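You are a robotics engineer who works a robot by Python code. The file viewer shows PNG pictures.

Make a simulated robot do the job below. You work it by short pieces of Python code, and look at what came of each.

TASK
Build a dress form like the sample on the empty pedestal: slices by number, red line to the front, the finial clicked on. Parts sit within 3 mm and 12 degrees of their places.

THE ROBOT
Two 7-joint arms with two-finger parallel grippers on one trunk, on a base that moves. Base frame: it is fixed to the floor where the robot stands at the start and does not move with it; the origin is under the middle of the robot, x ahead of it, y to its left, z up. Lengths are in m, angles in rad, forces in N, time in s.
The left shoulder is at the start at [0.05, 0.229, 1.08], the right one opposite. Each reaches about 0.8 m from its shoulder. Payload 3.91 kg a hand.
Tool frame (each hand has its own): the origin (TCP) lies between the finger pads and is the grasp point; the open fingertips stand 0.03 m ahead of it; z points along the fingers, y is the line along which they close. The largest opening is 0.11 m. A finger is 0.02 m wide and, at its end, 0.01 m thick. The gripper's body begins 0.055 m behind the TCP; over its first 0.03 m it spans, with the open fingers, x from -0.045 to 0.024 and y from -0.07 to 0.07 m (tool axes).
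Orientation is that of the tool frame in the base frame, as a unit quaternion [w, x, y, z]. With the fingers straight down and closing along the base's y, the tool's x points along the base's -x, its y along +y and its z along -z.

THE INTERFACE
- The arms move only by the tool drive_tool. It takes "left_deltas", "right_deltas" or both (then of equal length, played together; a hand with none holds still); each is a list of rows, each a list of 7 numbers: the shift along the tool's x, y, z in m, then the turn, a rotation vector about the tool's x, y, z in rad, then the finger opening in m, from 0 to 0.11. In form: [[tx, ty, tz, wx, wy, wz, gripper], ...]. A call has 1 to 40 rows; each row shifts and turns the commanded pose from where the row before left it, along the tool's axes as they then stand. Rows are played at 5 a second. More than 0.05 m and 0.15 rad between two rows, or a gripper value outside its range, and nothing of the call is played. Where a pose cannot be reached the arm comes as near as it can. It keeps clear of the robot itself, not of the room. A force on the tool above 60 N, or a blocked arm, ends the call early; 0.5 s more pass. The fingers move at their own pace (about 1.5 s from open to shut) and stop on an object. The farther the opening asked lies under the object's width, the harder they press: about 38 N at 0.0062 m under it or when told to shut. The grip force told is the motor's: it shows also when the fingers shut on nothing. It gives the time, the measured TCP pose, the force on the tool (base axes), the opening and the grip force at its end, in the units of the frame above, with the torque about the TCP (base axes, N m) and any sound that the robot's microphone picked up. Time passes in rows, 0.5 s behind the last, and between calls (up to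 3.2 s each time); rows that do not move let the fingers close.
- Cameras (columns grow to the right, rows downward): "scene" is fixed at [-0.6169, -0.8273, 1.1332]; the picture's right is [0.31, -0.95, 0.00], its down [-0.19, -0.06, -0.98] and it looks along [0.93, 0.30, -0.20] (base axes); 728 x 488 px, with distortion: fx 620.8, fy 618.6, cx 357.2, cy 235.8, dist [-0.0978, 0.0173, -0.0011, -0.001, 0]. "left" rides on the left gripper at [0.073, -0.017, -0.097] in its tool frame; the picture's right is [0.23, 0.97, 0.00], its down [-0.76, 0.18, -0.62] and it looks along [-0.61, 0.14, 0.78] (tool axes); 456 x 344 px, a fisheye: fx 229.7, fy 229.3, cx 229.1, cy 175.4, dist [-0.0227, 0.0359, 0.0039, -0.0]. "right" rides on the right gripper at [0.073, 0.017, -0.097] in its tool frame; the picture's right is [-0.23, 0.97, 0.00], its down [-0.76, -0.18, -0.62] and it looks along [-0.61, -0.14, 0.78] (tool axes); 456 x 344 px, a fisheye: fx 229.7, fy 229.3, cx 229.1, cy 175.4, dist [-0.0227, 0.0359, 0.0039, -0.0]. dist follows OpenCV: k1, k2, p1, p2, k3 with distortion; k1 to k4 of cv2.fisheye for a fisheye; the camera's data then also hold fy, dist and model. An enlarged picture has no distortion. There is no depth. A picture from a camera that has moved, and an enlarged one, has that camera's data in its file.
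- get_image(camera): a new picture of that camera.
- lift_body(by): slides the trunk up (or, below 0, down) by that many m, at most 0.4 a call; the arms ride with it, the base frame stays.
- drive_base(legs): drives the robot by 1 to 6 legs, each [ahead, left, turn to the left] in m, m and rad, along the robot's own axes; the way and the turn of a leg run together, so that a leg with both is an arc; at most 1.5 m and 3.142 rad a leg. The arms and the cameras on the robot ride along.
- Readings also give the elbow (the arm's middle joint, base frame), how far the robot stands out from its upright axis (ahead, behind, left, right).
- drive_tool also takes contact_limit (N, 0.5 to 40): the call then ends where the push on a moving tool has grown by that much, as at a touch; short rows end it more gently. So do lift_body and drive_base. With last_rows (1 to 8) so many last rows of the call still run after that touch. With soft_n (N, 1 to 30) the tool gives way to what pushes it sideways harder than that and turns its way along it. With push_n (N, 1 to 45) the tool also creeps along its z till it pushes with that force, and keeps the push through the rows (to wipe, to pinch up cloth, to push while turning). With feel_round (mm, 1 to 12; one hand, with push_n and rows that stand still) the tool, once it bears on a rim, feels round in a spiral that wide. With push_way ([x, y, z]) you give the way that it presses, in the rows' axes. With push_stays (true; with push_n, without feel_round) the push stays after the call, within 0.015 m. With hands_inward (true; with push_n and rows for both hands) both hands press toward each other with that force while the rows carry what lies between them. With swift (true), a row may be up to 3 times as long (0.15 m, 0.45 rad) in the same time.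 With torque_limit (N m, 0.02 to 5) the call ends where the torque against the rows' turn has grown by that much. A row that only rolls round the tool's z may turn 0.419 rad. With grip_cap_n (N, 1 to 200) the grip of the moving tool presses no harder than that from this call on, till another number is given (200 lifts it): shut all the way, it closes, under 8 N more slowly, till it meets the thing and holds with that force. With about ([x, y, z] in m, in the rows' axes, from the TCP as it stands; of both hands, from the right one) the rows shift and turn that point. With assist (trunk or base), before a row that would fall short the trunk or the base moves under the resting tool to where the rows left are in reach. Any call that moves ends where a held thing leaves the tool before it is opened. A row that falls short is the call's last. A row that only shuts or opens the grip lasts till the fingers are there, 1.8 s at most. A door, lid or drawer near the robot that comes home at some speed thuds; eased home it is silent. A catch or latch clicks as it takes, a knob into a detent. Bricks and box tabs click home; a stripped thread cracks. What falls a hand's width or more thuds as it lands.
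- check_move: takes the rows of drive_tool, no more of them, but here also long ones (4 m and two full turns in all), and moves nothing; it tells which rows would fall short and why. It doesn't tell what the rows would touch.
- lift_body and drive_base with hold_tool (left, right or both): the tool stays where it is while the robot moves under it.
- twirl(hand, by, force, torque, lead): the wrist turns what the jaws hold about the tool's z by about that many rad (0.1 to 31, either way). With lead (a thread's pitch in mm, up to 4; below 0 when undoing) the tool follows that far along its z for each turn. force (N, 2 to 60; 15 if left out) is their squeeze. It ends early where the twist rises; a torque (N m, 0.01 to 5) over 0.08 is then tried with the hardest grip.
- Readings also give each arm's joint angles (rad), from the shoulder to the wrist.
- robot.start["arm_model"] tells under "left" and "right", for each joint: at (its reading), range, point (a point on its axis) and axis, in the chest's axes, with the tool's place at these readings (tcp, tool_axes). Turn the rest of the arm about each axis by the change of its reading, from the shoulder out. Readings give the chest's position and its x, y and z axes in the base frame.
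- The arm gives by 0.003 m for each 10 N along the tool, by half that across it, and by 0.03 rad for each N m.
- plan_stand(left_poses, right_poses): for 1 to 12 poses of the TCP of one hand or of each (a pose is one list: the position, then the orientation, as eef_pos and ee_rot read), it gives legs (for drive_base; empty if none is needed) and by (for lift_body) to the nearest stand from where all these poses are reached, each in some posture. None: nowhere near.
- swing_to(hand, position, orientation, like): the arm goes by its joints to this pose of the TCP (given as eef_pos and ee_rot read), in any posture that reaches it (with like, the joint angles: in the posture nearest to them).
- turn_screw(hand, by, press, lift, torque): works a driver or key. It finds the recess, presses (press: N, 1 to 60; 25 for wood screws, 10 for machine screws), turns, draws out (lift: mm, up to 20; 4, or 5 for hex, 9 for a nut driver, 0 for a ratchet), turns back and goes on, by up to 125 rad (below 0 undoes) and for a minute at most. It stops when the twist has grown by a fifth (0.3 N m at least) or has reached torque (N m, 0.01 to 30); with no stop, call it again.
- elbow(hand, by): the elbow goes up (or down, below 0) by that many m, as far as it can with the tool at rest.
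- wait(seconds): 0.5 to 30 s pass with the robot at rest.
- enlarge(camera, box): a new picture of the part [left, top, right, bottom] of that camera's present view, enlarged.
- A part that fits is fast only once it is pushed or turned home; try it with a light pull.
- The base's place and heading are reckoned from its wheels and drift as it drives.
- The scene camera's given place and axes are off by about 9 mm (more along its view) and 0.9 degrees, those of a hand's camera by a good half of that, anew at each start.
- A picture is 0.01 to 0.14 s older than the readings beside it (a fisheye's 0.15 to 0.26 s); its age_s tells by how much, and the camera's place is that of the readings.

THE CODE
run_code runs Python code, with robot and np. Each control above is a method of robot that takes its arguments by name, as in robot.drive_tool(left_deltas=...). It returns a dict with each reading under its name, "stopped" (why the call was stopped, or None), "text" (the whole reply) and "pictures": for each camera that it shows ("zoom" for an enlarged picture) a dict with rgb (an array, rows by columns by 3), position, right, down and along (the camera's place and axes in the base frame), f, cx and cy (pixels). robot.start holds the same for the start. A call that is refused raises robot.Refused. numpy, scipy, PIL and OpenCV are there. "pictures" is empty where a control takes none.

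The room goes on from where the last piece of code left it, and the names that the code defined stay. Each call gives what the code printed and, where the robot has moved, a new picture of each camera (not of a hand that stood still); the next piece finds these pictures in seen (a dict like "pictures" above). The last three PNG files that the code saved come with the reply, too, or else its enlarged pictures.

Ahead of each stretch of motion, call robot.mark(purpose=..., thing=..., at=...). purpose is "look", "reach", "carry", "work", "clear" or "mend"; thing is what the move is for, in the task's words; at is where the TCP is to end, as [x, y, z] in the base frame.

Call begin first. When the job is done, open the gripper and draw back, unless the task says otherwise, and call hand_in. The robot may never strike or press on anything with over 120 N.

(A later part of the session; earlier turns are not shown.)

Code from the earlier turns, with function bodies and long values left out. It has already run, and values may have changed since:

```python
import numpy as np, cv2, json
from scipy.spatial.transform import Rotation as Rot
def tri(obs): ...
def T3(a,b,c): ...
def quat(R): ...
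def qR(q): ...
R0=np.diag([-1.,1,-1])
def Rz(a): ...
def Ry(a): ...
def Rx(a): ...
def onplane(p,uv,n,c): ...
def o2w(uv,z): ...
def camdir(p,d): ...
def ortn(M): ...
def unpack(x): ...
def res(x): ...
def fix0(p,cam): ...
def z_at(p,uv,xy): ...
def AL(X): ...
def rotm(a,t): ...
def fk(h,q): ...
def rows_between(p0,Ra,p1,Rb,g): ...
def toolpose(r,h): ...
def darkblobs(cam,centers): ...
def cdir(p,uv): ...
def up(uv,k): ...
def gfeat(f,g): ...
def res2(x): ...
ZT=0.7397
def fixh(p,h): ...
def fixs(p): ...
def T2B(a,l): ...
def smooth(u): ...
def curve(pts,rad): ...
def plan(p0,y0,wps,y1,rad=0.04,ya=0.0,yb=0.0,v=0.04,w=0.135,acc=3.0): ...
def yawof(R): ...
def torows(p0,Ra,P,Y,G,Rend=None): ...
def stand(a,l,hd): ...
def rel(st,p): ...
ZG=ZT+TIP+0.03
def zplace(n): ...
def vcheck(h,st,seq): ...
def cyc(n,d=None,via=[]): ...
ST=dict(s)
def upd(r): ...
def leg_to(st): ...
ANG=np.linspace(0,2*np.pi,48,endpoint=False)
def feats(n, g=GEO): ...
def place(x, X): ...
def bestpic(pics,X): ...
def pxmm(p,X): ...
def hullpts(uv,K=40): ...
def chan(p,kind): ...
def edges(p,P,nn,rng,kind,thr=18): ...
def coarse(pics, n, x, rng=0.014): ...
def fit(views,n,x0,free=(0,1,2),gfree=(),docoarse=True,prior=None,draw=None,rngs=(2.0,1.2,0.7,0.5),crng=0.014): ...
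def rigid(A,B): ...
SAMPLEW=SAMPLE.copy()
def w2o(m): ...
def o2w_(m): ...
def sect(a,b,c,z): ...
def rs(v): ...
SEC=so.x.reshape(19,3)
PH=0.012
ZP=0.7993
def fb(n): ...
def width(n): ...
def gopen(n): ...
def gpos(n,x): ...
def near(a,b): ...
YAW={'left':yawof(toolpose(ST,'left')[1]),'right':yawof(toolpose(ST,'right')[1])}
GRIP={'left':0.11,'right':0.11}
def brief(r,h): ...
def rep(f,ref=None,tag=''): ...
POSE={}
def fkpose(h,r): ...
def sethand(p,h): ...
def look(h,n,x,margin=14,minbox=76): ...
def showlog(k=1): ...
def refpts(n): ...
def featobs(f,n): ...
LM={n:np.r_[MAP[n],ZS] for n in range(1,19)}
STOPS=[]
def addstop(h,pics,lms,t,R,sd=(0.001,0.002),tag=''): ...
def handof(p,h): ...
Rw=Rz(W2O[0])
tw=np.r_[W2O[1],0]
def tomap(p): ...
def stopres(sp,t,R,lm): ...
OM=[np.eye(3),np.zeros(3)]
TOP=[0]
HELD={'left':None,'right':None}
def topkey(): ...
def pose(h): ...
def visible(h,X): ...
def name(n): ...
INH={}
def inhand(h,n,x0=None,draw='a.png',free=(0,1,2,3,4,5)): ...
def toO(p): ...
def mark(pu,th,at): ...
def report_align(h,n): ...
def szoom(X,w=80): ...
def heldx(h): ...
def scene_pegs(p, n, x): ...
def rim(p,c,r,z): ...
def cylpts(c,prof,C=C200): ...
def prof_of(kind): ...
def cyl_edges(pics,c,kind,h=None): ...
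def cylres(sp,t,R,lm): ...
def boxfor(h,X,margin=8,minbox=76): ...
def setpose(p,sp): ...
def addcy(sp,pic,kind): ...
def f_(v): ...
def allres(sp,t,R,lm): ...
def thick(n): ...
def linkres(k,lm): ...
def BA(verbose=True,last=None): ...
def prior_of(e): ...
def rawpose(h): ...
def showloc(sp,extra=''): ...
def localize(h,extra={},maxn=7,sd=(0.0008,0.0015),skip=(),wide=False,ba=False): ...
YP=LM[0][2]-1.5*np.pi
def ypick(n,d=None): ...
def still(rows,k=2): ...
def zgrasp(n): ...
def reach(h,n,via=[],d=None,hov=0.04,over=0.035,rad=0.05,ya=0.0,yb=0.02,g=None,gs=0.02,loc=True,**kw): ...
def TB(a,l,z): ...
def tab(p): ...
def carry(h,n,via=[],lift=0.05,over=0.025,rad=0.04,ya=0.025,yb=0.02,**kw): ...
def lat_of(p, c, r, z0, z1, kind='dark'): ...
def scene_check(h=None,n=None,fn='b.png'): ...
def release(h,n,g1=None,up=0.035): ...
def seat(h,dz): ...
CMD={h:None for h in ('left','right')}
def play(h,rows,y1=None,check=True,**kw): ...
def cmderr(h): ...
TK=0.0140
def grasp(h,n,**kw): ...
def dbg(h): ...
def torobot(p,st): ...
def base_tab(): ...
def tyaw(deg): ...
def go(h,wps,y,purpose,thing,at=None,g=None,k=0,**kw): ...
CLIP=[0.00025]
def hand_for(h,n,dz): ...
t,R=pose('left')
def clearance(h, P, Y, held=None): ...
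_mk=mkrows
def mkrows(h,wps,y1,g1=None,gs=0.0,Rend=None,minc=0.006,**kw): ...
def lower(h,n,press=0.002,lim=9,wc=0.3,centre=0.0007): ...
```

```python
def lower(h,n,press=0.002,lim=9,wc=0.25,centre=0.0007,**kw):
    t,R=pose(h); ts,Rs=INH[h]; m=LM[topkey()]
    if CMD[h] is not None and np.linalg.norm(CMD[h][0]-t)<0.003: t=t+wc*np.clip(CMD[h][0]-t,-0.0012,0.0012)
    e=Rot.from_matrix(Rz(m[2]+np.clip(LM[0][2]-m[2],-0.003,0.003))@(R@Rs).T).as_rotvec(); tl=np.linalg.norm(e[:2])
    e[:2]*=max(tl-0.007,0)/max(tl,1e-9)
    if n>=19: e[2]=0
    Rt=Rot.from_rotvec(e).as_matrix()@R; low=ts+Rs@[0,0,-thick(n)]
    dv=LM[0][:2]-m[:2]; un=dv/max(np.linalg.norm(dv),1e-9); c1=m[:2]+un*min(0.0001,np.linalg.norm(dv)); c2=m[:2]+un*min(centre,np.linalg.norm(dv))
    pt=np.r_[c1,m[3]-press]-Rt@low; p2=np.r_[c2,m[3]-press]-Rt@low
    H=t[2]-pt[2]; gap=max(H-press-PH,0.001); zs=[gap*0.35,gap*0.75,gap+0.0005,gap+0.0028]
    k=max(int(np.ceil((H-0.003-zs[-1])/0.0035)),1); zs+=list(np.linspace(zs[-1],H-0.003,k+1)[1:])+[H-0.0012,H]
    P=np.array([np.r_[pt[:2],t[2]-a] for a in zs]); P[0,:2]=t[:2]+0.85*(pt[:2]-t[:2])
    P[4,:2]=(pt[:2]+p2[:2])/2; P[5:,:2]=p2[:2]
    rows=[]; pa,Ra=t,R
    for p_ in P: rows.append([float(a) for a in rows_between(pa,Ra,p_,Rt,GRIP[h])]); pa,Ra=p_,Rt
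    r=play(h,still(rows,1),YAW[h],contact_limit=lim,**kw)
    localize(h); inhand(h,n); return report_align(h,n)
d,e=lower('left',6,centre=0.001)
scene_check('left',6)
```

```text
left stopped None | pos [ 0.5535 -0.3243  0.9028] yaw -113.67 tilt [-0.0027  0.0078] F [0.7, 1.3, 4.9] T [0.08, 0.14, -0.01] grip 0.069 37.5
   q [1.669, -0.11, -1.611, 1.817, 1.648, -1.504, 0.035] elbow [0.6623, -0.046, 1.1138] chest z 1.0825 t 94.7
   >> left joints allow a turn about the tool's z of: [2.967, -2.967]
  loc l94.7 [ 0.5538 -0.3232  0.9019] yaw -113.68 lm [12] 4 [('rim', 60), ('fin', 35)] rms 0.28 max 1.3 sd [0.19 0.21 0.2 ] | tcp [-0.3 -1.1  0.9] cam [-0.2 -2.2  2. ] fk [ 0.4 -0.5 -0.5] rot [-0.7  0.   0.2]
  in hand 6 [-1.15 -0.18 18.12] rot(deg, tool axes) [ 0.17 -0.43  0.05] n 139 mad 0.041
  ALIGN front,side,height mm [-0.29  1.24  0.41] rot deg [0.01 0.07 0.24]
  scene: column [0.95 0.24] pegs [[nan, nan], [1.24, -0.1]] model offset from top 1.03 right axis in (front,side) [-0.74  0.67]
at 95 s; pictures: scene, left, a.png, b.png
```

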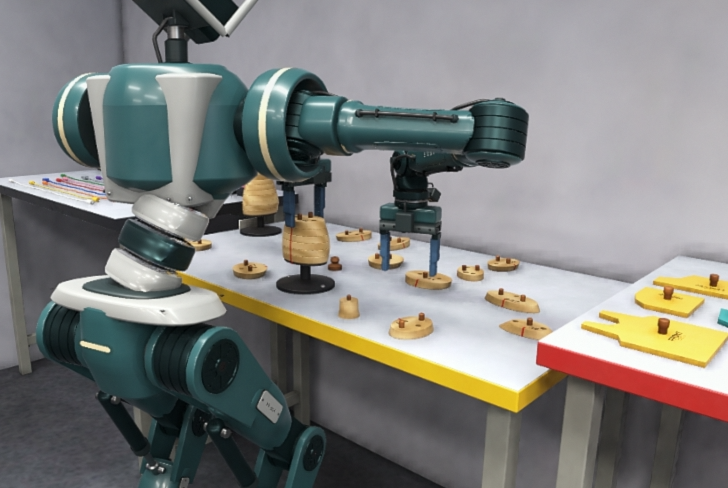

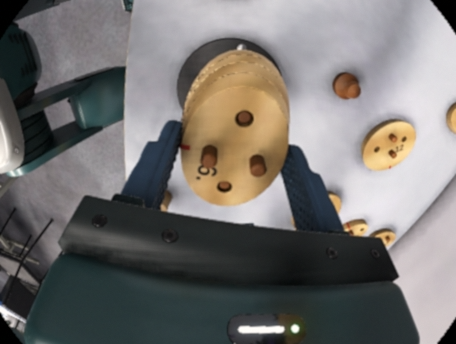

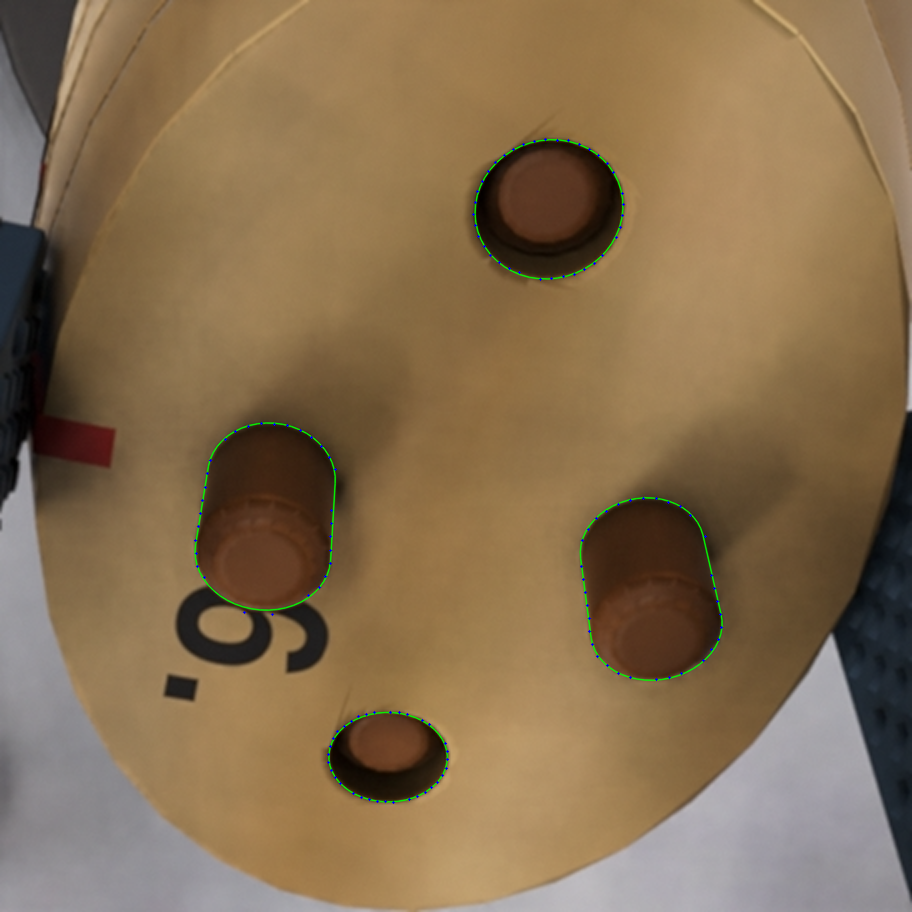

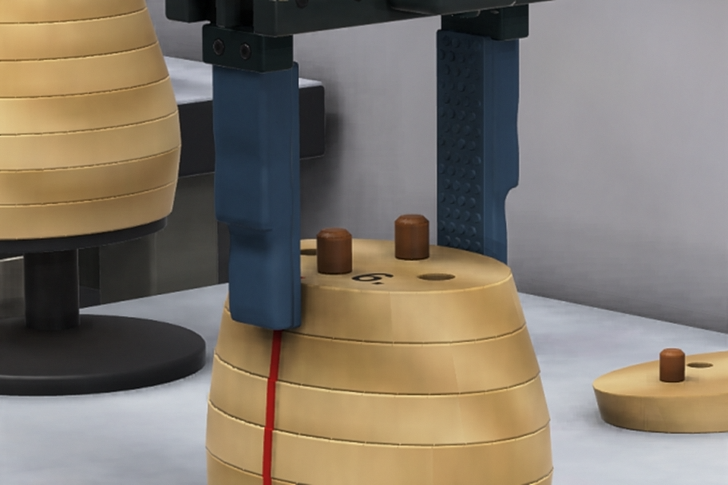

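```python
LSD=np.array([0.001,0.001,0.01,0.0002])
def linkres(k,lm):
    a=lm[0 if k==101 else k-1]; return (lm[k]-a-[0,0,0,thick(k-100)])/LSD
import inspect
def BA(verbose=True,last=None):
    keys=sorted({o[0] for sp in STOPS for o in sp['ob']}|{0,20}|{k for k in LM if k>100}); ns=len(STOPS); L0=np.array([LM[k] for k in keys]); ki={k:i for i,k in enumerate(keys)}
    lm=L0.copy(); zt=np.mean([LM[k][3] for k in keys if 0<k<19]); nv=6*ns+4*len(keys)+1
    for it in range(6):
        H=np.zeros((nv,nv)); g=np.zeros(nv); d=dict(zip(keys,lm)); allr=[]
        def add(cols,J,r,rob=True):
            w=1/(1+(r/2.5)**2) if rob else np.ones(len(r)); H[np.ix_(cols,cols)]+=J.T@(J*w[:,None]); g[cols]+=J.T@(w*r)
        for i,sp in enumerate(STOPS):
            ks=sorted({o[0] for o in sp['ob']}|{0 if c[0]=='rim' else 20 for c in sp.get('cy',[])})
            r=allres(sp,sp['t'],sp['R'],d); J=[]; cols=list(range(6*i,6*i+6)); E_=np.eye(4)*1e-7
            for j in range(3): J.append(allres(sp,sp['t']+E_[j,:3],sp['R'],d))
            for j in range(3): J.append(allres(sp,sp['t'],Rot.from_rotvec(E_[j,:3]).as_matrix()@sp['R'],d))
            for k in ks:
                for j in range(4): d2=dict(d); d2[k]=d[k]+E_[j]; J.append(allres(sp,sp['t'],sp['R'],d2)); cols.append(6*ns+4*ki[k]+j)
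            add(cols,(np.array(J).T-r[:,None])/1e-7,r,it>0); allr.append(r)
        for k in keys:
            c=6*ns+4*ki[k]; sd=np.array([0.01,0.01,0.1,0.01]); add(list(range(c,c+4)),np.diag(1/sd),(d[k]-L0[ki[k]])/sd,False)
            if 0<k<19: add([c+3,nv-1],np.array([[1,-1]])/0.00005,np.array([(d[k][3]-zt)/0.00005]),False)
            if k>100:
                c0=6*ns+4*ki[0 if k==101 else k-1]; W=np.diag(1/LSD); add(list(range(c,c+4))+list(range(c0,c0+4)),np.c_[W,-W],linkres(k,d))
        v=-np.linalg.solve(H,g)
        for i,sp in enumerate(STOPS): sp['t']=sp['t']+v[6*i:6*i+3]; sp['R']=Rot.from_rotvec(v[6*i+3:6*i+6]).as_matrix()@sp['R']
        lm=lm+v[6*ns:-1].reshape(-1,4); zt+=v[-1]
        if it>1 and np.abs(v).max()<2e-5: break
    for k,l in zip(keys,lm): LM[k]=l
    r=np.concatenate(allr)
    if verbose: print('  BA rms',round(float(np.sqrt(np.mean(r**2))),2),'slice top z',round(zt,4),'plate z',round(LM[0][3],4))
def release(h,n,g1=None,up=0.035):
    t,R=pose(h); w=ST[h+'_grip_width']; g=min(0.11,w+0.016) if g1 is None else g1; xh=heldx(h)
    mark('clear',name(n),t+[0,0,up]); u=R.T@np.array([0,0,up])
    rows=[[0,0,0,0,0,0,float(g)]]+[[float(b) for b in a*u]+[0,0,0,float(g)] for a in (0.15,0.37,0.35,0.13)]
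    m=LM[topkey()]; r=play(h,still(rows)); HELD[h]=None; TOP[0]=n
    x=np.r_[xh[:2],near(xh[2],m[2]),m[3]+thick(n)]
    sp=localize(h,extra={100+n:x},ba=True); l=LM[100+n]
    f=fit([look(h,n,l)],n,l,free=(0,1,2,3,4,5) if n<19 else (0,1),docoarse=False,draw='a.png'); x=f['x']
    print('  PLACED',n,'front,side mm',np.round(Rz(-LM[0][2])[:2,:2]@(l[:2]-LM[0][:2])*1e3,2),'yaw',round(np.degrees(l[2]-LM[0][2]),2),'z over plate',round((l[3]-LM[0][3])*1e3,2),'free fit z',round((x[3]-LM[0][3])*1e3,2),'expected',round(n*TK*1e3,2),'tilt',np.round(np.degrees(x[4:]),2))
def RB(x,y,z):
    bx,by,th=ST['robot x, y, heading']; return OM[0]@(Rz(th)@np.array([x,y,z])+[bx,by,0])+OM[1]
release('left',6,g1=gopen(9))
t,R=pose('left'); hd=base_tab()[1]
go('left',[t+[0.003,0.008,0.006],RB(0.30,0.38,0.93)],tyaw(hd-64),'reach','slice 9',ya=0.03)
```

```text
left stopped None | pos [ 0.5544 -0.3236  0.9344] yaw -113.57 tilt [-0.0033  0.005 ] F [-0.3, -0.1, 0.4] T [-0.03, 0.02, 0.01] grip 0.0802 0.0
   q [1.712, -0.103, -1.541, 1.808, 1.709, -1.557, 0.026] elbow [0.6631, -0.0454, 1.1258] chest z 1.0824 t 96.9
   >> left joints allow a turn about the tool's z of: [2.967, -3.491]
  BA rms 0.31 slice top z 0.7535 plate z 0.7997
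  loc l96.9 [ 0.5545 -0.3229  0.9338] yaw -113.67 lm [10, 12, 106] 12 [('rim', 67), ('fin', 37)] rms 0.26 max 1.2 sd [0.06 0.07 0.12] | tcp [-0.1 -0.7  0.6] cam [-0.5 -2.5  1.9] fk [ 0.3 -0.3 -0.4] rot [-0.8 -0.3  1.1]
  PLACED 6 front,side mm [-0.38 -0.2 ] yaw 0.19 z over plate 83.79 free fit z 83.76 expected 84.0 tilt [ 0.12 -0.09]
  gaps: stack 23 sample 247 mm
rows 16
left stopped None | pos [0.6313 0.1647 0.9296] yaw -69.8 tilt [0.0011 0.0016] F [-0.2, 0.1, -0.4] T [0.0, 0.02, 0.03] grip 0.0802 0.1
   q [1.618, 1.641, -1.485, 2.262, 1.653, -1.676, -0.496] elbow [0.3927, 0.3466, 1.0837] chest z 1.084 t 100.5
   >> left joints allow a turn about the tool's z of: [2.443, -3.491]
at 101 s; pictures: scene, left, a.png
```

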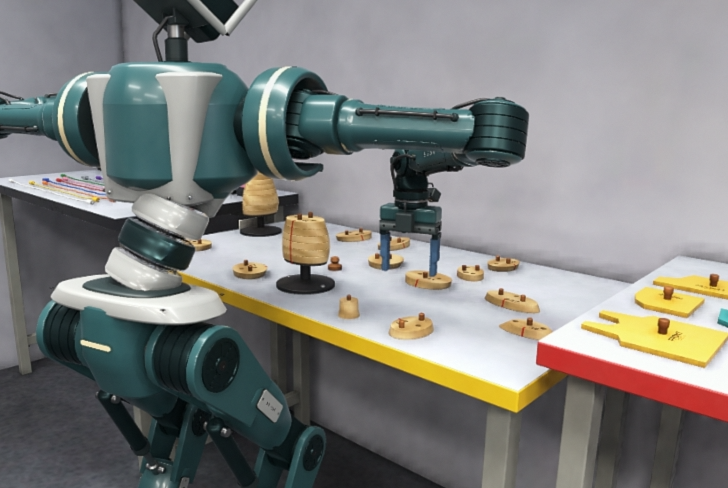

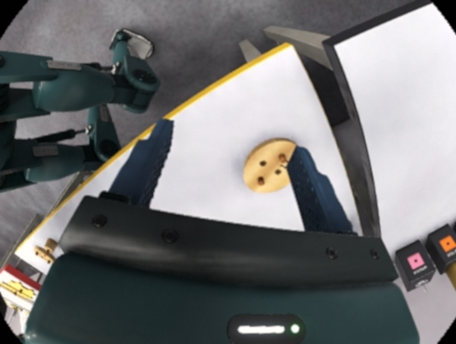

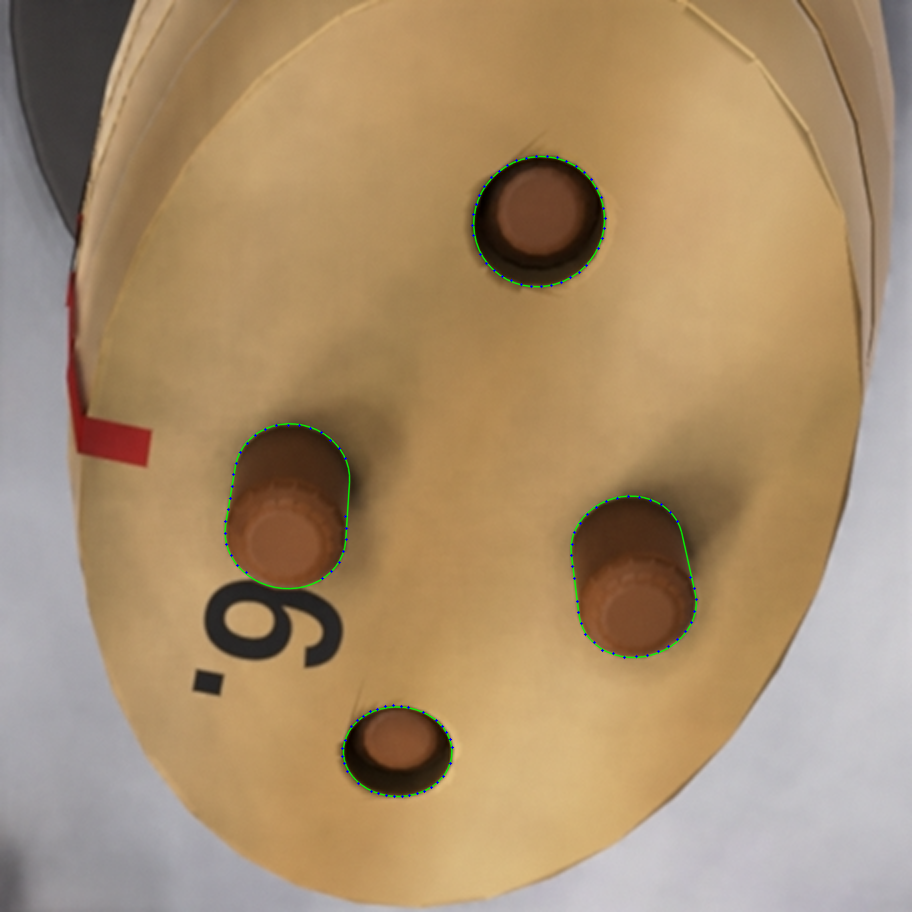

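```python
def stand_map(a,l,hd): return np.r_[TB(a,l,0)[:2],tyaw(hd)]
def cur_stand():
    x,y,th=ST['robot x, y, heading']; p=OM[0]@np.array([x,y,0])+OM[1]; return np.r_[p[:2],th+np.arctan2(OM[0][1,0],OM[0][0,0])]
def vcheck(h,st,seq,dz=0):
    cs=cur_stand(); p,R=pose(h); y=YAW[h]; rows=[]
    for it in seq:
        P,Y=it[:2]; e=it[2] if len(it)>2 else np.zeros(3)
        P=Rz(cs[2])@rel(st,P)+[cs[0],cs[1],-dz]; Y=Y-st[2]+cs[2]; k=int(abs(Y-y)/2.5)+1; pa=p.copy(); ya=y
        for j in range(1,k+1):
            Pj=pa+(P-pa)*j/k; Rb=Rz(ya+(Y-ya)*j/k)@R0@Rot.from_rotvec(e).as_matrix()
            rows.append([float(a) for a in rows_between(p,R,Pj,Rb,0.08)]); p,R=Pj,Rb
        y=Y
    return robot.check_move(**{h+'_deltas':rows})['text']
def cyc(n,d=None,via=[],lift=0.04):
    m=LM[n]; y=ypick(n,d); q=LM[0]; zp=ZP+(n-1)*TK+0.033
    return [([m[0],m[1],ZG+0.04],y),([m[0],m[1],ZG],y),([m[0],m[1],ZG+lift],y)]+via+[([q[0],q[1],zp+0.045],YP),([q[0],q[1],zp],YP),([q[0],q[1],zp+0.035],YP)]
Q=stand_map(0.339,-0.047,-3)
print(vcheck('right',Q,cyc(7,via=[(TB(0.66,-0.27,0.94),ypick(7)+0.8)])+cyc(8,lift=0.12)))
def drive(st,purpose,thing,at,**kw):
    o=np.r_[toO([st[0],st[1],0])[:2],st[2]-np.arctan2(OM[0][1,0],OM[0][0,0])]; lg=leg_to(o)
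    if np.hypot(lg[0],lg[1])<0.006: lg[0]=lg[1]=0.0
    print('leg',lg); mark(purpose,thing,at); th0=ST['robot x, y, heading'][2]
    r=upd(robot.drive_base(legs=[lg],**kw)); print(r['stopped'],r['robot x, y, heading'],'t',r['t'],[l for l in r['text'].split('\n') if not l.startswith(('t:','left_','right_','trunk travel','robot x','stands out','chest ','left joints','right joints'))])
    for h in ('left','right'):
        CMD[h]=None; YAW[h]=near(yawof(OM[0]@toolpose(r,h)[1]),YAW[h]+(0 if kw.get('hold_tool') in (h,'both') else r['robot x, y, heading'][2]-th0))
    return r
LOOSE=(np.array([0.008,0.008,0.0008]),np.array([0.0015,0.0015,0.008]))
def reanchor(sp):
    dy=yawof(sp['R'])-yawof(sp['R0']); dy=near(dy,0); A=Rz(dy); d=sp['t']-A@sp['t0']; d[2]=0
    OM[0]=A@OM[0]; OM[1]=A@OM[1]+d
    print('  odometry off by',np.round((sp['t']-sp['t0'])*1e3,1),round(np.degrees(dy),2),'-> stand',base_tab())
r=drive(Q,'reach','slice 7',np.r_[LM[7][:2],ZG])
sp=localize('right',sd=LOOSE,wide=True)
```

```text
every row is in reach
leg [0.0, 0.0, -0.37891155947250077]
None [0.2941, -0.1863, -0.466] t 101.9 []
  loc r101.9 [ 0.3938 -0.6137  0.8242] yaw 155.01 lm [7] 4 [('rim', 44)] rms 0.33 max 1.0 sd [0.19 0.08 0.27] | tcp [-0.4  1.  -1. ] cam [-1.4  0.4  1.7] fk [-1.7 -1.9 -0.8] rot [ 0.4  1.3 -2.2]
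at 102 s; pictures: scene, right, left, 469_zoom.png, 470_zoom.png
```

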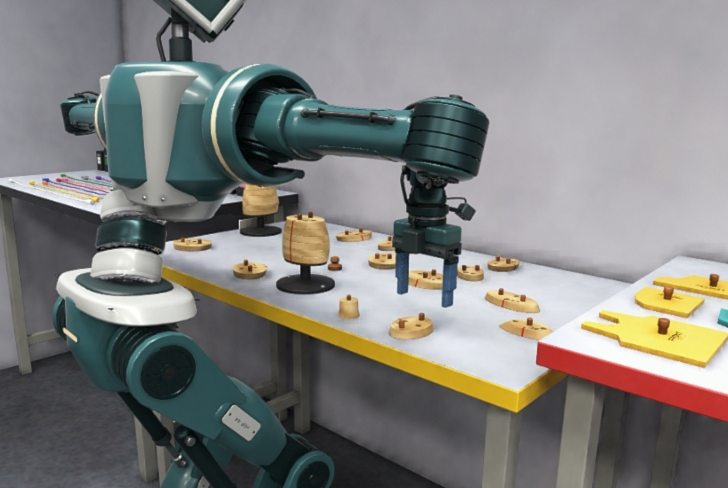

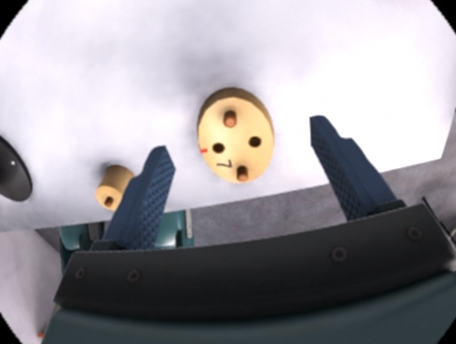

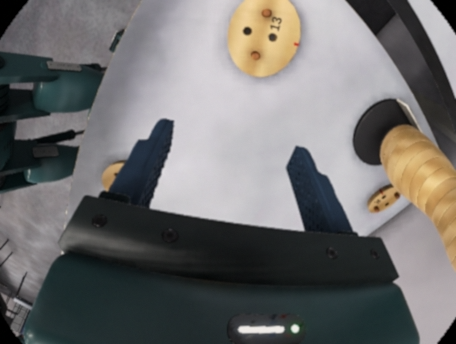

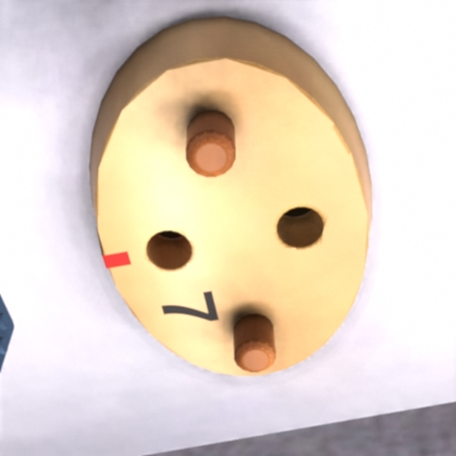

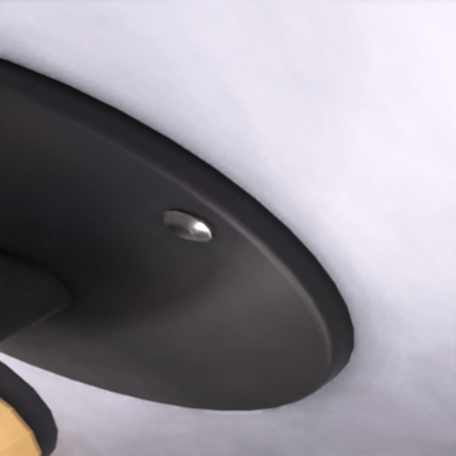

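```python
BA(); reanchor(sp); POSE['right']=((ST['t'],),(sp['t'],sp['R']))
grasp('right',7)
d,e=carry('right',7,lift=0.03,over=0.028,rad=0.05,via=[TB(0.655,-0.34,0.88),TB(0.66,-0.2,0.965)]); cmderr('right')
scene_check('right',7)
```

```text
BA rms 0.31 slice top z 0.7535 plate z 0.7997
  odometry off by [1.3 0.7 0.2] 0.13 -> stand (array([ 0.337, -0.049]), np.float64(-2.3070198711258354))
  gaps: stack 197 sample 735 mm
right stopped None | pos [ 0.3736 -0.5986  0.7721] yaw -206.49 tilt [-0.0005 -0.0019] F [-0.4, -0.2, -0.5] T [0.02, -0.03, -0.01] grip 0.063 38.0
   q [1.005, 1.569, -1.543, 2.389, -1.983, 1.215, 0.894] elbow [0.1151, -0.6988, 1.073] chest z 1.084 t 104.4
   >> right joints allow a turn about the tool's z of: [2.094, -3.84]
  in hand 7 [ 5.63 -0.09 18.84] rot(deg, tool axes) [ 0.03 -0.25 -0.92] n 125 mad 0.06
  gaps: stack 26 sample 397 mm
rows 17
right stopped None | pos [ 0.5495 -0.3303  0.9345] yaw -115.07 tilt [-0.0032  0.0051] F [-0.1, 0.0, -0.2] T [0.02, 0.01, -0.01] grip 0.063 37.8
   q [1.592, 0.318, -1.454, 2.145, -1.491, 1.662, 0.234] elbow [0.4684, -0.618, 1.0933] chest z 1.0862 t 108.3
   >> right joints allow a turn about the tool's z of: [2.793, -3.142]
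  loc r108.3 [ 0.5489 -0.3347  0.9346] yaw -115.06 lm [] 0 [('fin', 25)] rms 1.4 max 7.3 sd [0.51 0.39 0.79] | tcp [ 1.3  5.4 -0.1] cam [0.4 7.  1.8] fk [ 3.   5.5 -0.3] rot [ 0.5 -0.9  0.3]
  in hand 7 [ 5.86 -0.12 18.62] rot(deg, tool axes) [ 0.1   0.02 -0.89] n 143 mad 0.043
  ALIGN front,side,height mm [-0.36  5.44 18.51] rot deg [-0.19  0.06 -0.47]
  actual-cmd mm [-1.8 -5.4 -0.3] mrad [-2.  -1.1 -5.2]
  scene: column [0.92 0.35] pegs [[-1.14, -0.09], [nan, nan]] model offset from top 3.96 right axis in (front,side) [-0.74  0.67]
at 108 s; pictures: scene, right, a.png, b.png
```

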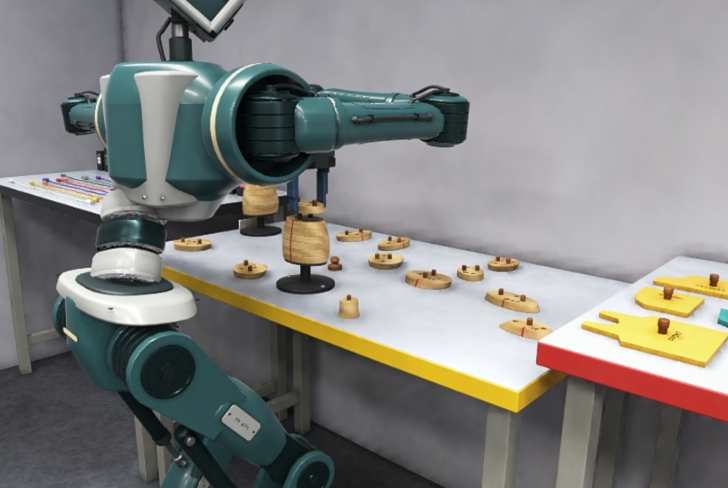

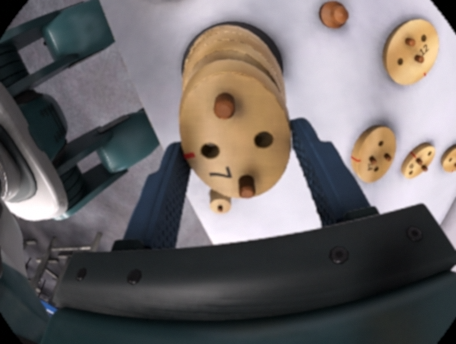

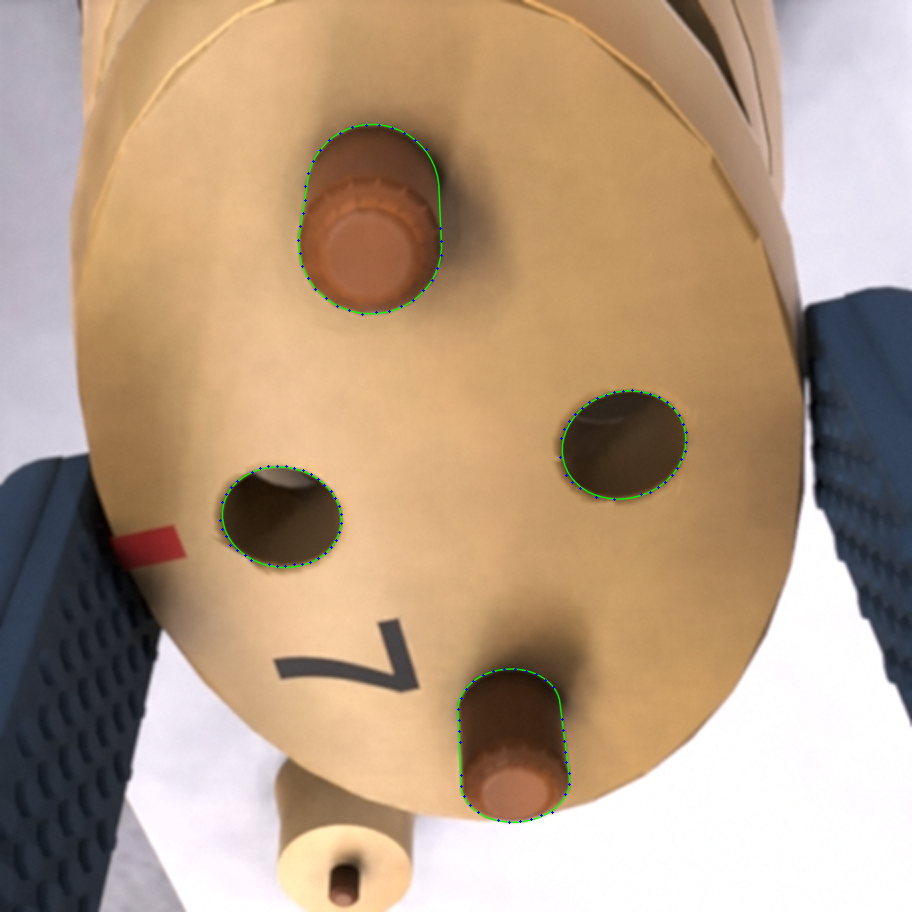

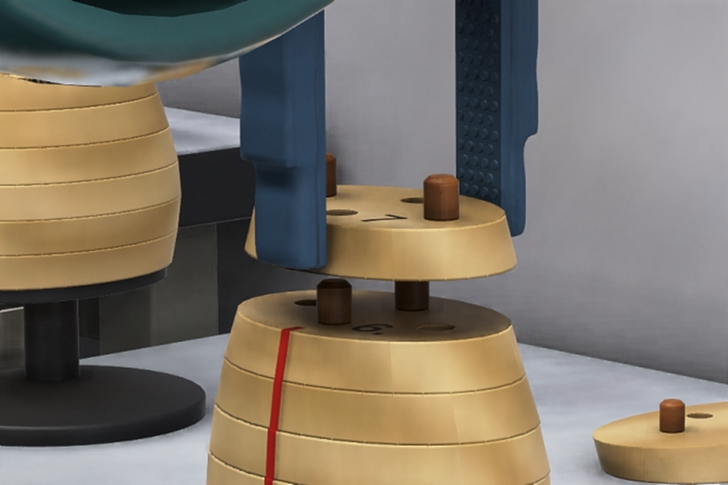

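```python
bad=STOPS.pop(); POSE['right']=((ST['t'],),(bad['t0'],bad['R0']))
print(ST['robot x, y, heading'])
sp=localize('right',sd=LOOSE,wide=True); reanchor(sp)
inhand('right',7); report_align('right',7); scene_check('right',7)
```

```text
[0.2941, -0.1863, -0.468]
  loc r108.3 [ 0.5485 -0.3327  0.9343] yaw -115.9 lm [8, 12, 14] 12 [('rim', 60), ('fin', 40)] rms 0.35 max 1.9 sd [0.19 0.12 0.2 ] | tcp [1.7 3.5 0.2] cam [0.9 5.  2. ] fk [ 3.4  3.6 -0. ] rot [-0.8  1.4 15. ]
  odometry off by [-2.4 -3.9 -0.5] -0.86 -> stand (array([ 0.337, -0.049]), np.float64(-3.2782519524487657))
  in hand 7 [ 5.85 -0.12 18.64] rot(deg, tool axes) [ 0.1  -0.02 -0.89] n 143 mad 0.045
  ALIGN front,side,height mm [ 0.69  3.81 18.24] rot deg [-0.27  0.15 -1.31]
  scene: column [0.87 0.31] pegs [[1.02, -0.09], [nan, nan]] model offset from top 2.08 right axis in (front,side) [-0.74  0.67]
at 108 s; pictures: a.png, b.png
```

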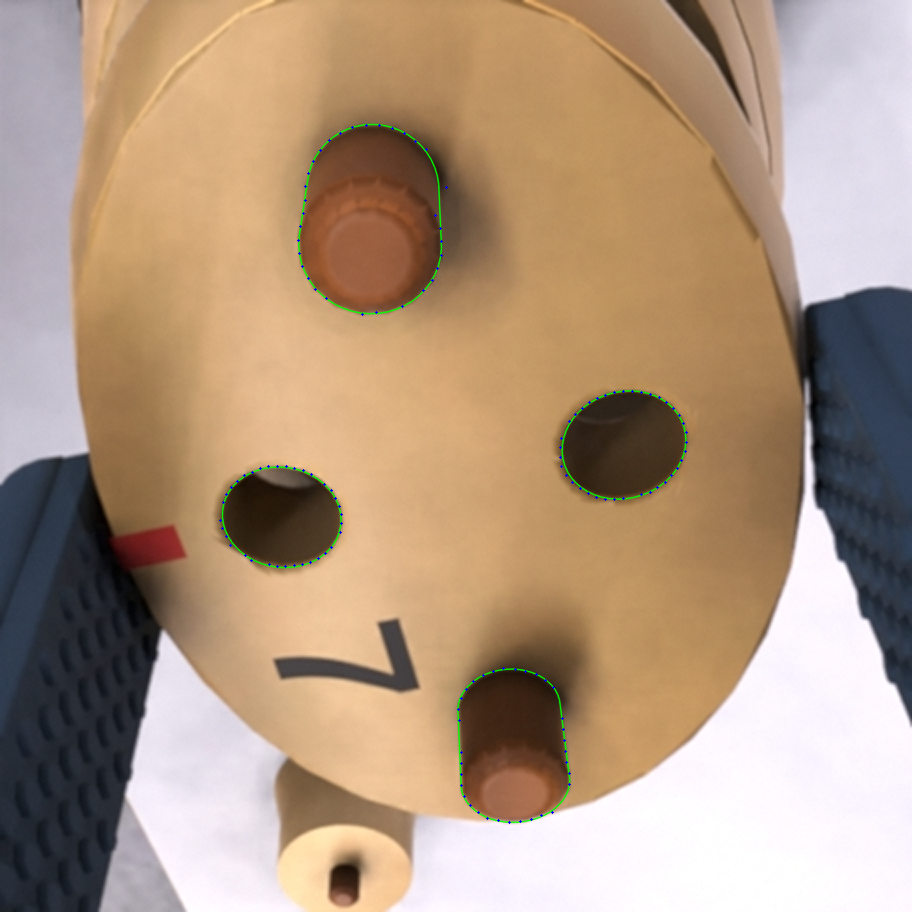

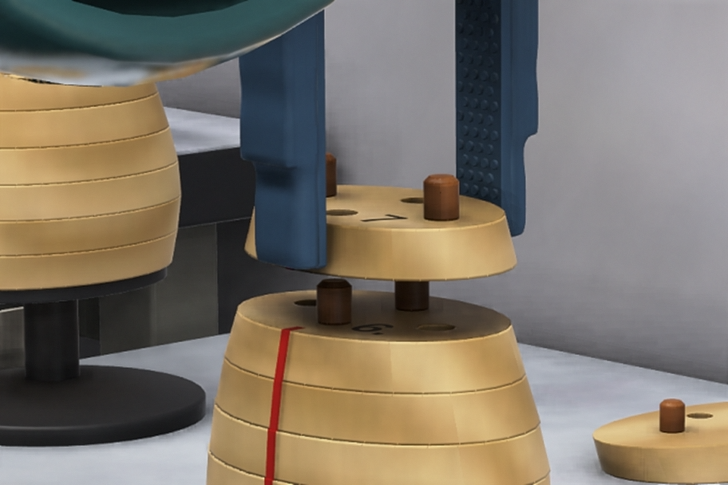

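```python
CMD['right']=None
def trim(h,n,gap=0.003):
    t,R=pose(h); ts,Rs=INH[h]; m=LM[topkey()]; CMD[h]=(t,R)
    e=Rot.from_matrix(Rz(m[2])@(R@Rs).T).as_rotvec(); tl=np.linalg.norm(e[:2]); e[:2]*=max(tl-0.004,0)/max(tl,1e-9)
    if n>=19: e[2]=0
    Rt=Rot.from_rotvec(e).as_matrix()@R; low=ts+Rs@[0,0,-thick(n)]; pt=np.r_[m[:2],m[3]+PH+gap]-Rt@low
    rows=[]; pa,Ra=t,R
    for f_,fz in ((0.6,0.35),(1.0,0.8),(1.0,1.0)):
        p_=t+(pt-t)*[f_,f_,fz]; Rb=Rot.from_rotvec(e*f_).as_matrix()@R; rows.append([float(a) for a in rows_between(pa,Ra,p_,Rb,GRIP[h])]); pa,Ra=p_,Rb
    play(h,still(rows),YAW[h]); localize(h); inhand(h,n); return report_align(h,n)
d,e=trim('right',7)
if np.hypot(d[0],d[1])<0.0015 and d[2]>0.013: d,e=lower('right',7)
scene_check('right',7)
```

```text
right stopped None | pos [ 0.553  -0.3265  0.9312] yaw -113.67 tilt [-0.0005  0.0044] F [0.3, 0.5, -0.5] T [0.01, 0.0, 0.01] grip 0.063 37.5
   q [1.588, 0.305, -1.459, 2.133, -1.499, 1.658, 0.209] elbow [0.4729, -0.6151, 1.0918] chest z 1.0862 t 109.4
   >> right joints allow a turn about the tool's z of: [2.793, -3.142]
  loc r109.4 [ 0.5512 -0.3303  0.9318] yaw -114.55 lm [8, 12, 14] 12 [('rim', 59), ('fin', 41)] rms 0.34 max 1.2 sd [0.18 0.12 0.19] | tcp [ 0.2  0.8 -0.6] cam [-1.5  1.7  0.6] fk [1.1 0.6 0.3] rot [0.3 1.1 1.2]
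  in hand 7 [ 5.86 -0.12 18.59] rot(deg, tool axes) [ 0.13  0.01 -0.9 ] n 140 mad 0.046
  ALIGN front,side,height mm [-0.66  0.41 15.75] rot deg [-0.27  0.09  0.05]
right stopped None | pos [ 0.5514 -0.3263  0.9162] yaw -113.83 tilt [0.0001 0.0072] F [0.0, 1.5, 3.0] T [0.06, 0.08, 0.0] grip 0.063 37.5
   q [1.559, 0.311, -1.489, 2.138, -1.539, 1.639, 0.208] elbow [0.4718, -0.6159, 1.0833] chest z 1.0862 t 111.6
   >> right joints allow a turn about the tool's z of: [2.793, -3.142]
  loc r111.6 [ 0.5507 -0.3306  0.9164] yaw -114.56 lm [8, 12, 14] 12 [('rim', 57), ('fin', 37)] rms 0.3 max 1.5 sd [0.16 0.11 0.19] | tcp [-0.9  1.3 -0.2] cam [-1.3 -0.4  1.8] fk [1.1 0.1 0.1] rot [ 0.7  0.5 -1.2]
  in hand 7 [ 5.85 -0.14 18.71] rot(deg, tool axes) [ 0.16 -0.18 -0.9 ] n 142 mad 0.043
  ALIGN front,side,height mm [-0.24  0.94  0.21] rot deg [-0.13 -0.08  0.04]
  scene: column [0.83 0.27] pegs [[1.02, -0.12], [nan, nan]] model offset from top 0.85 right axis in (front,side) [-0.74  0.67]
at 112 s; pictures: scene, right, a.png, b.png
```

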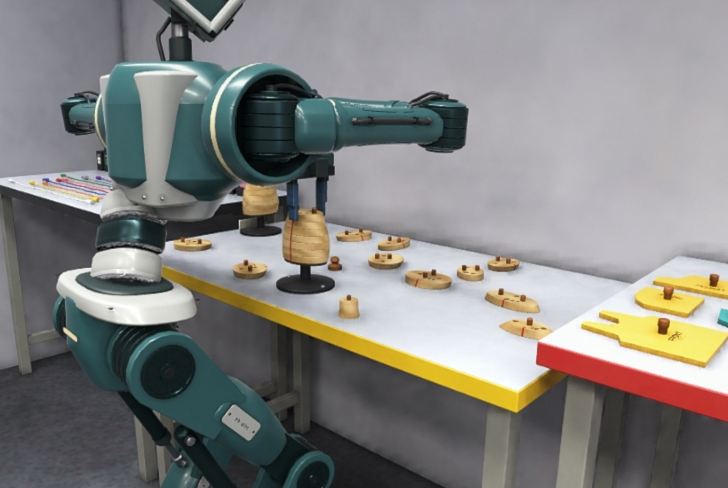

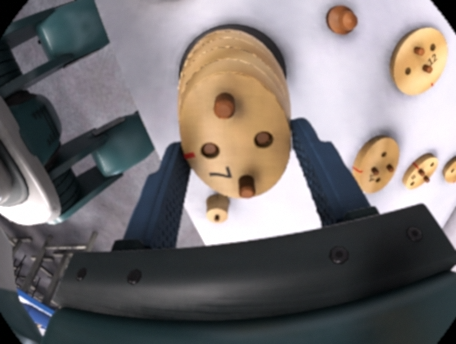

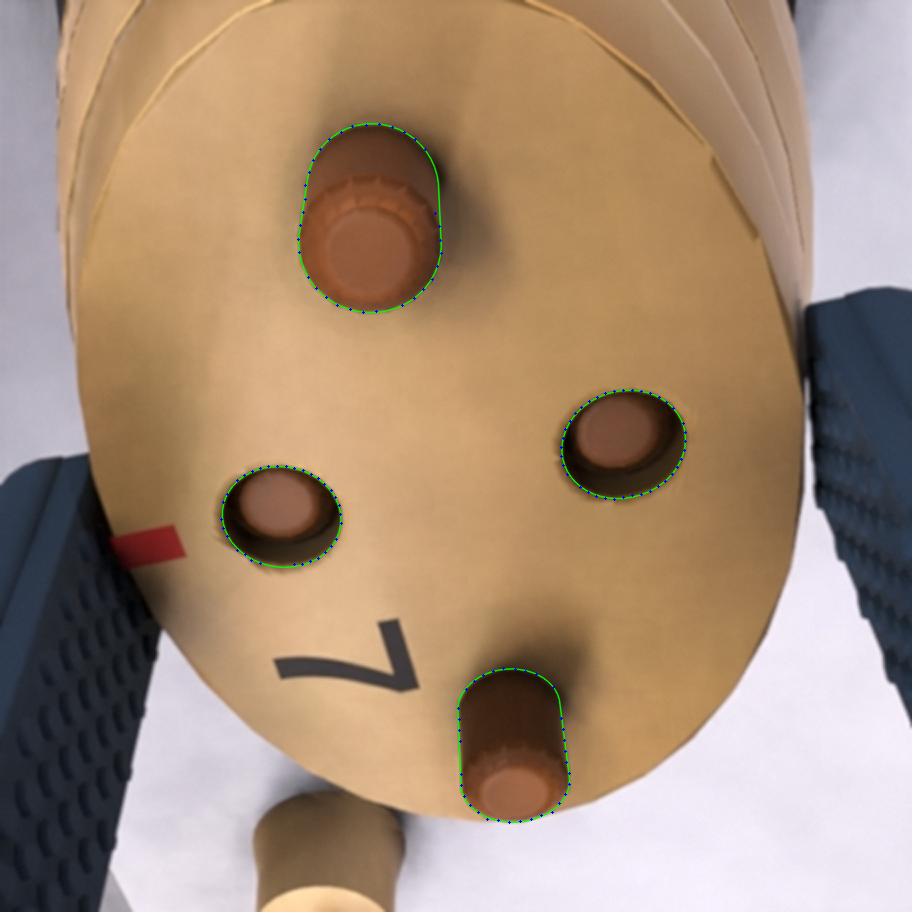

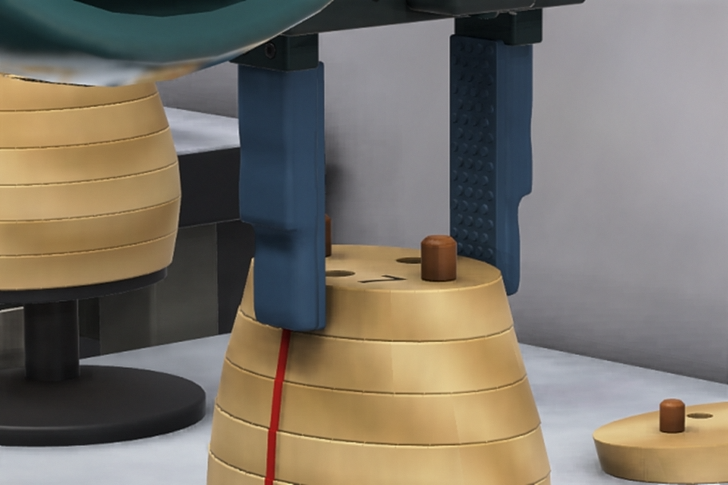

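```python
release('right',7,g1=gopen(8)); cmderr('right')
t,R=pose('right')
reach('right',8,via=[t+[0.008,-0.006,0.008],TB(0.76,-0.157,t[2])],over=0.03,ya=0.02); cmderr('right')
grasp('right',8)
d,e=carry('right',8,lift=0.09,over=0.026,rad=0.05,via=[TB(0.76,-0.157,0.975)]); cmderr('right')
scene_check('right',8)
```

```text
right stopped None | pos [ 0.5512 -0.3268  0.949 ] yaw -113.83 tilt [0.0001 0.0072] F [-0.1, 0.1, 0.8] T [0.01, -0.02, 0.0] grip 0.0791 0.1
   q [1.614, 0.309, -1.419, 2.128, -1.449, 1.682, 0.208] elbow [0.4701, -0.6157, 1.102] chest z 1.0862 t 113.4
   >> right joints allow a turn about the tool's z of: [2.793, -3.142]
  BA rms 0.31 slice top z 0.7535 plate z 0.7997
  loc r113.4 [ 0.55   -0.3312  0.9496] yaw -114.55 lm [8, 10, 12, 14, 107] 19 [('rim', 57), ('fin', 40)] rms 0.31 max 1.4 sd [0.07 0.05 0.11] | tcp [-0.4  1.5 -0.6] cam [-0.6  2.4  1.3] fk [1.2 0.3 0.3] rot [-0.2  1.6 -0.6]
  PLACED 7 front,side mm [-0.73  0.65] yaw 0.23 z over plate 97.83 free fit z 98.04 expected 98.0 tilt [-0.05 -0.06]
  actual-cmd mm [ 0.  -2.2  1.1] mrad [3.3 0.8 4.6]
  gaps: stack 15 sample 399 mm
rows 14
right stopped None | pos [ 0.7544 -0.6341  0.8109] yaw -158.32 tilt [ 0.0015 -0.0079] F [0.4, 0.1, 0.9] T [0.02, -0.04, -0.01] grip 0.0791 0.1
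   q [1.4, 0.361, -1.518, 0.866, -1.688, 1.468, -0.337] elbow [0.4567, -0.6232, 1.0356] chest z 1.0862 t 116.7
   >> right joints allow a turn about the tool's z of: [3.316, -2.618]
  BA rms 0.31 slice top z 0.7535 plate z 0.7997
  loc r116.7 [ 0.7476 -0.6398  0.811 ] yaw -159.11 lm [8, 10] 6 [] rms 0.46 max 1.1 sd [0.11 0.09 0.14] | tcp [ 1.2  0.2 -0.1] cam [-0.9  2.2  2.5] fk [ 0.9 -0.3  0.6] rot [-0.2 -0.3 -0.1]
  hover error mm [-0.7  0.1 -1.5] -0.06
  actual-cmd mm [ 0.7 -0.7 -1.6] mrad [2.5 8.1 3.4]
  gaps: stack 245 sample 541 mm
right stopped None | pos [ 0.7544 -0.633   0.7721] yaw -158.32 tilt [0. 0.] F [-0.1, -0.8, 0.1] T [-0.04, 0.0, -0.01] grip 0.0578 37.1
   q [1.339, 0.335, -1.531, 0.81, -1.705, 1.393, -0.363] elbow [0.4602, -0.6165, 1.0162] chest z 1.0862 t 119.0
   >> right joints allow a turn about the tool's z of: [3.316, -2.618]
  in hand 8 [-0.44 -0.09 18.8 ] rot(deg, tool axes) [-0.03 -0.25 -0.06] n 140 mad 0.025
  gaps: stack 27 sample 393 mm
rows 16
right stopped None | pos [ 0.5544 -0.3227  0.9483] yaw -113.41 tilt [-0.0027  0.0078] F [0.6, 0.0, -0.3] T [-0.04, -0.03, 0.04] grip 0.0577 37.7
   q [1.616, 0.288, -1.422, 2.114, -1.456, 1.679, 0.208] elbow [0.4761, -0.6113, 1.0992] chest z 1.0865 t 122.7
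   >> right joints allow a turn about the tool's z of: [2.793, -3.142]
  loc r122.7 [ 0.5531 -0.3256  0.9483] yaw -114.16 lm [10, 12, 14] 12 [('rim', 55), ('fin', 41)] rms 0.28 max 1.5 sd [0.16 0.11 0.16] | tcp [-0.2 -0.1  0. ] cam [-1.3  0.5  1.2] fk [0.1 0.  1.8] rot [ 0.2  0.7 -0.6]
  in hand 8 [-0.42 -0.12 18.82] rot(deg, tool axes) [ 0.02 -0.24 -0.07] n 150 mad 0.027
  ALIGN front,side,height mm [-0.16  0.9  17.94] rot deg [-0.2   0.25 -0.44]
  actual-cmd mm [-0.3 -0.7 -0.4] mrad [ 0.8 -6.4 -4.8]
  scene: column [0.95 0.28] pegs [[nan, nan], [nan, nan]] model offset from top 0.71 right axis in (front,side) [-0.74  0.67]
at 123 s; pictures: scene, right, a.png, b.png
```

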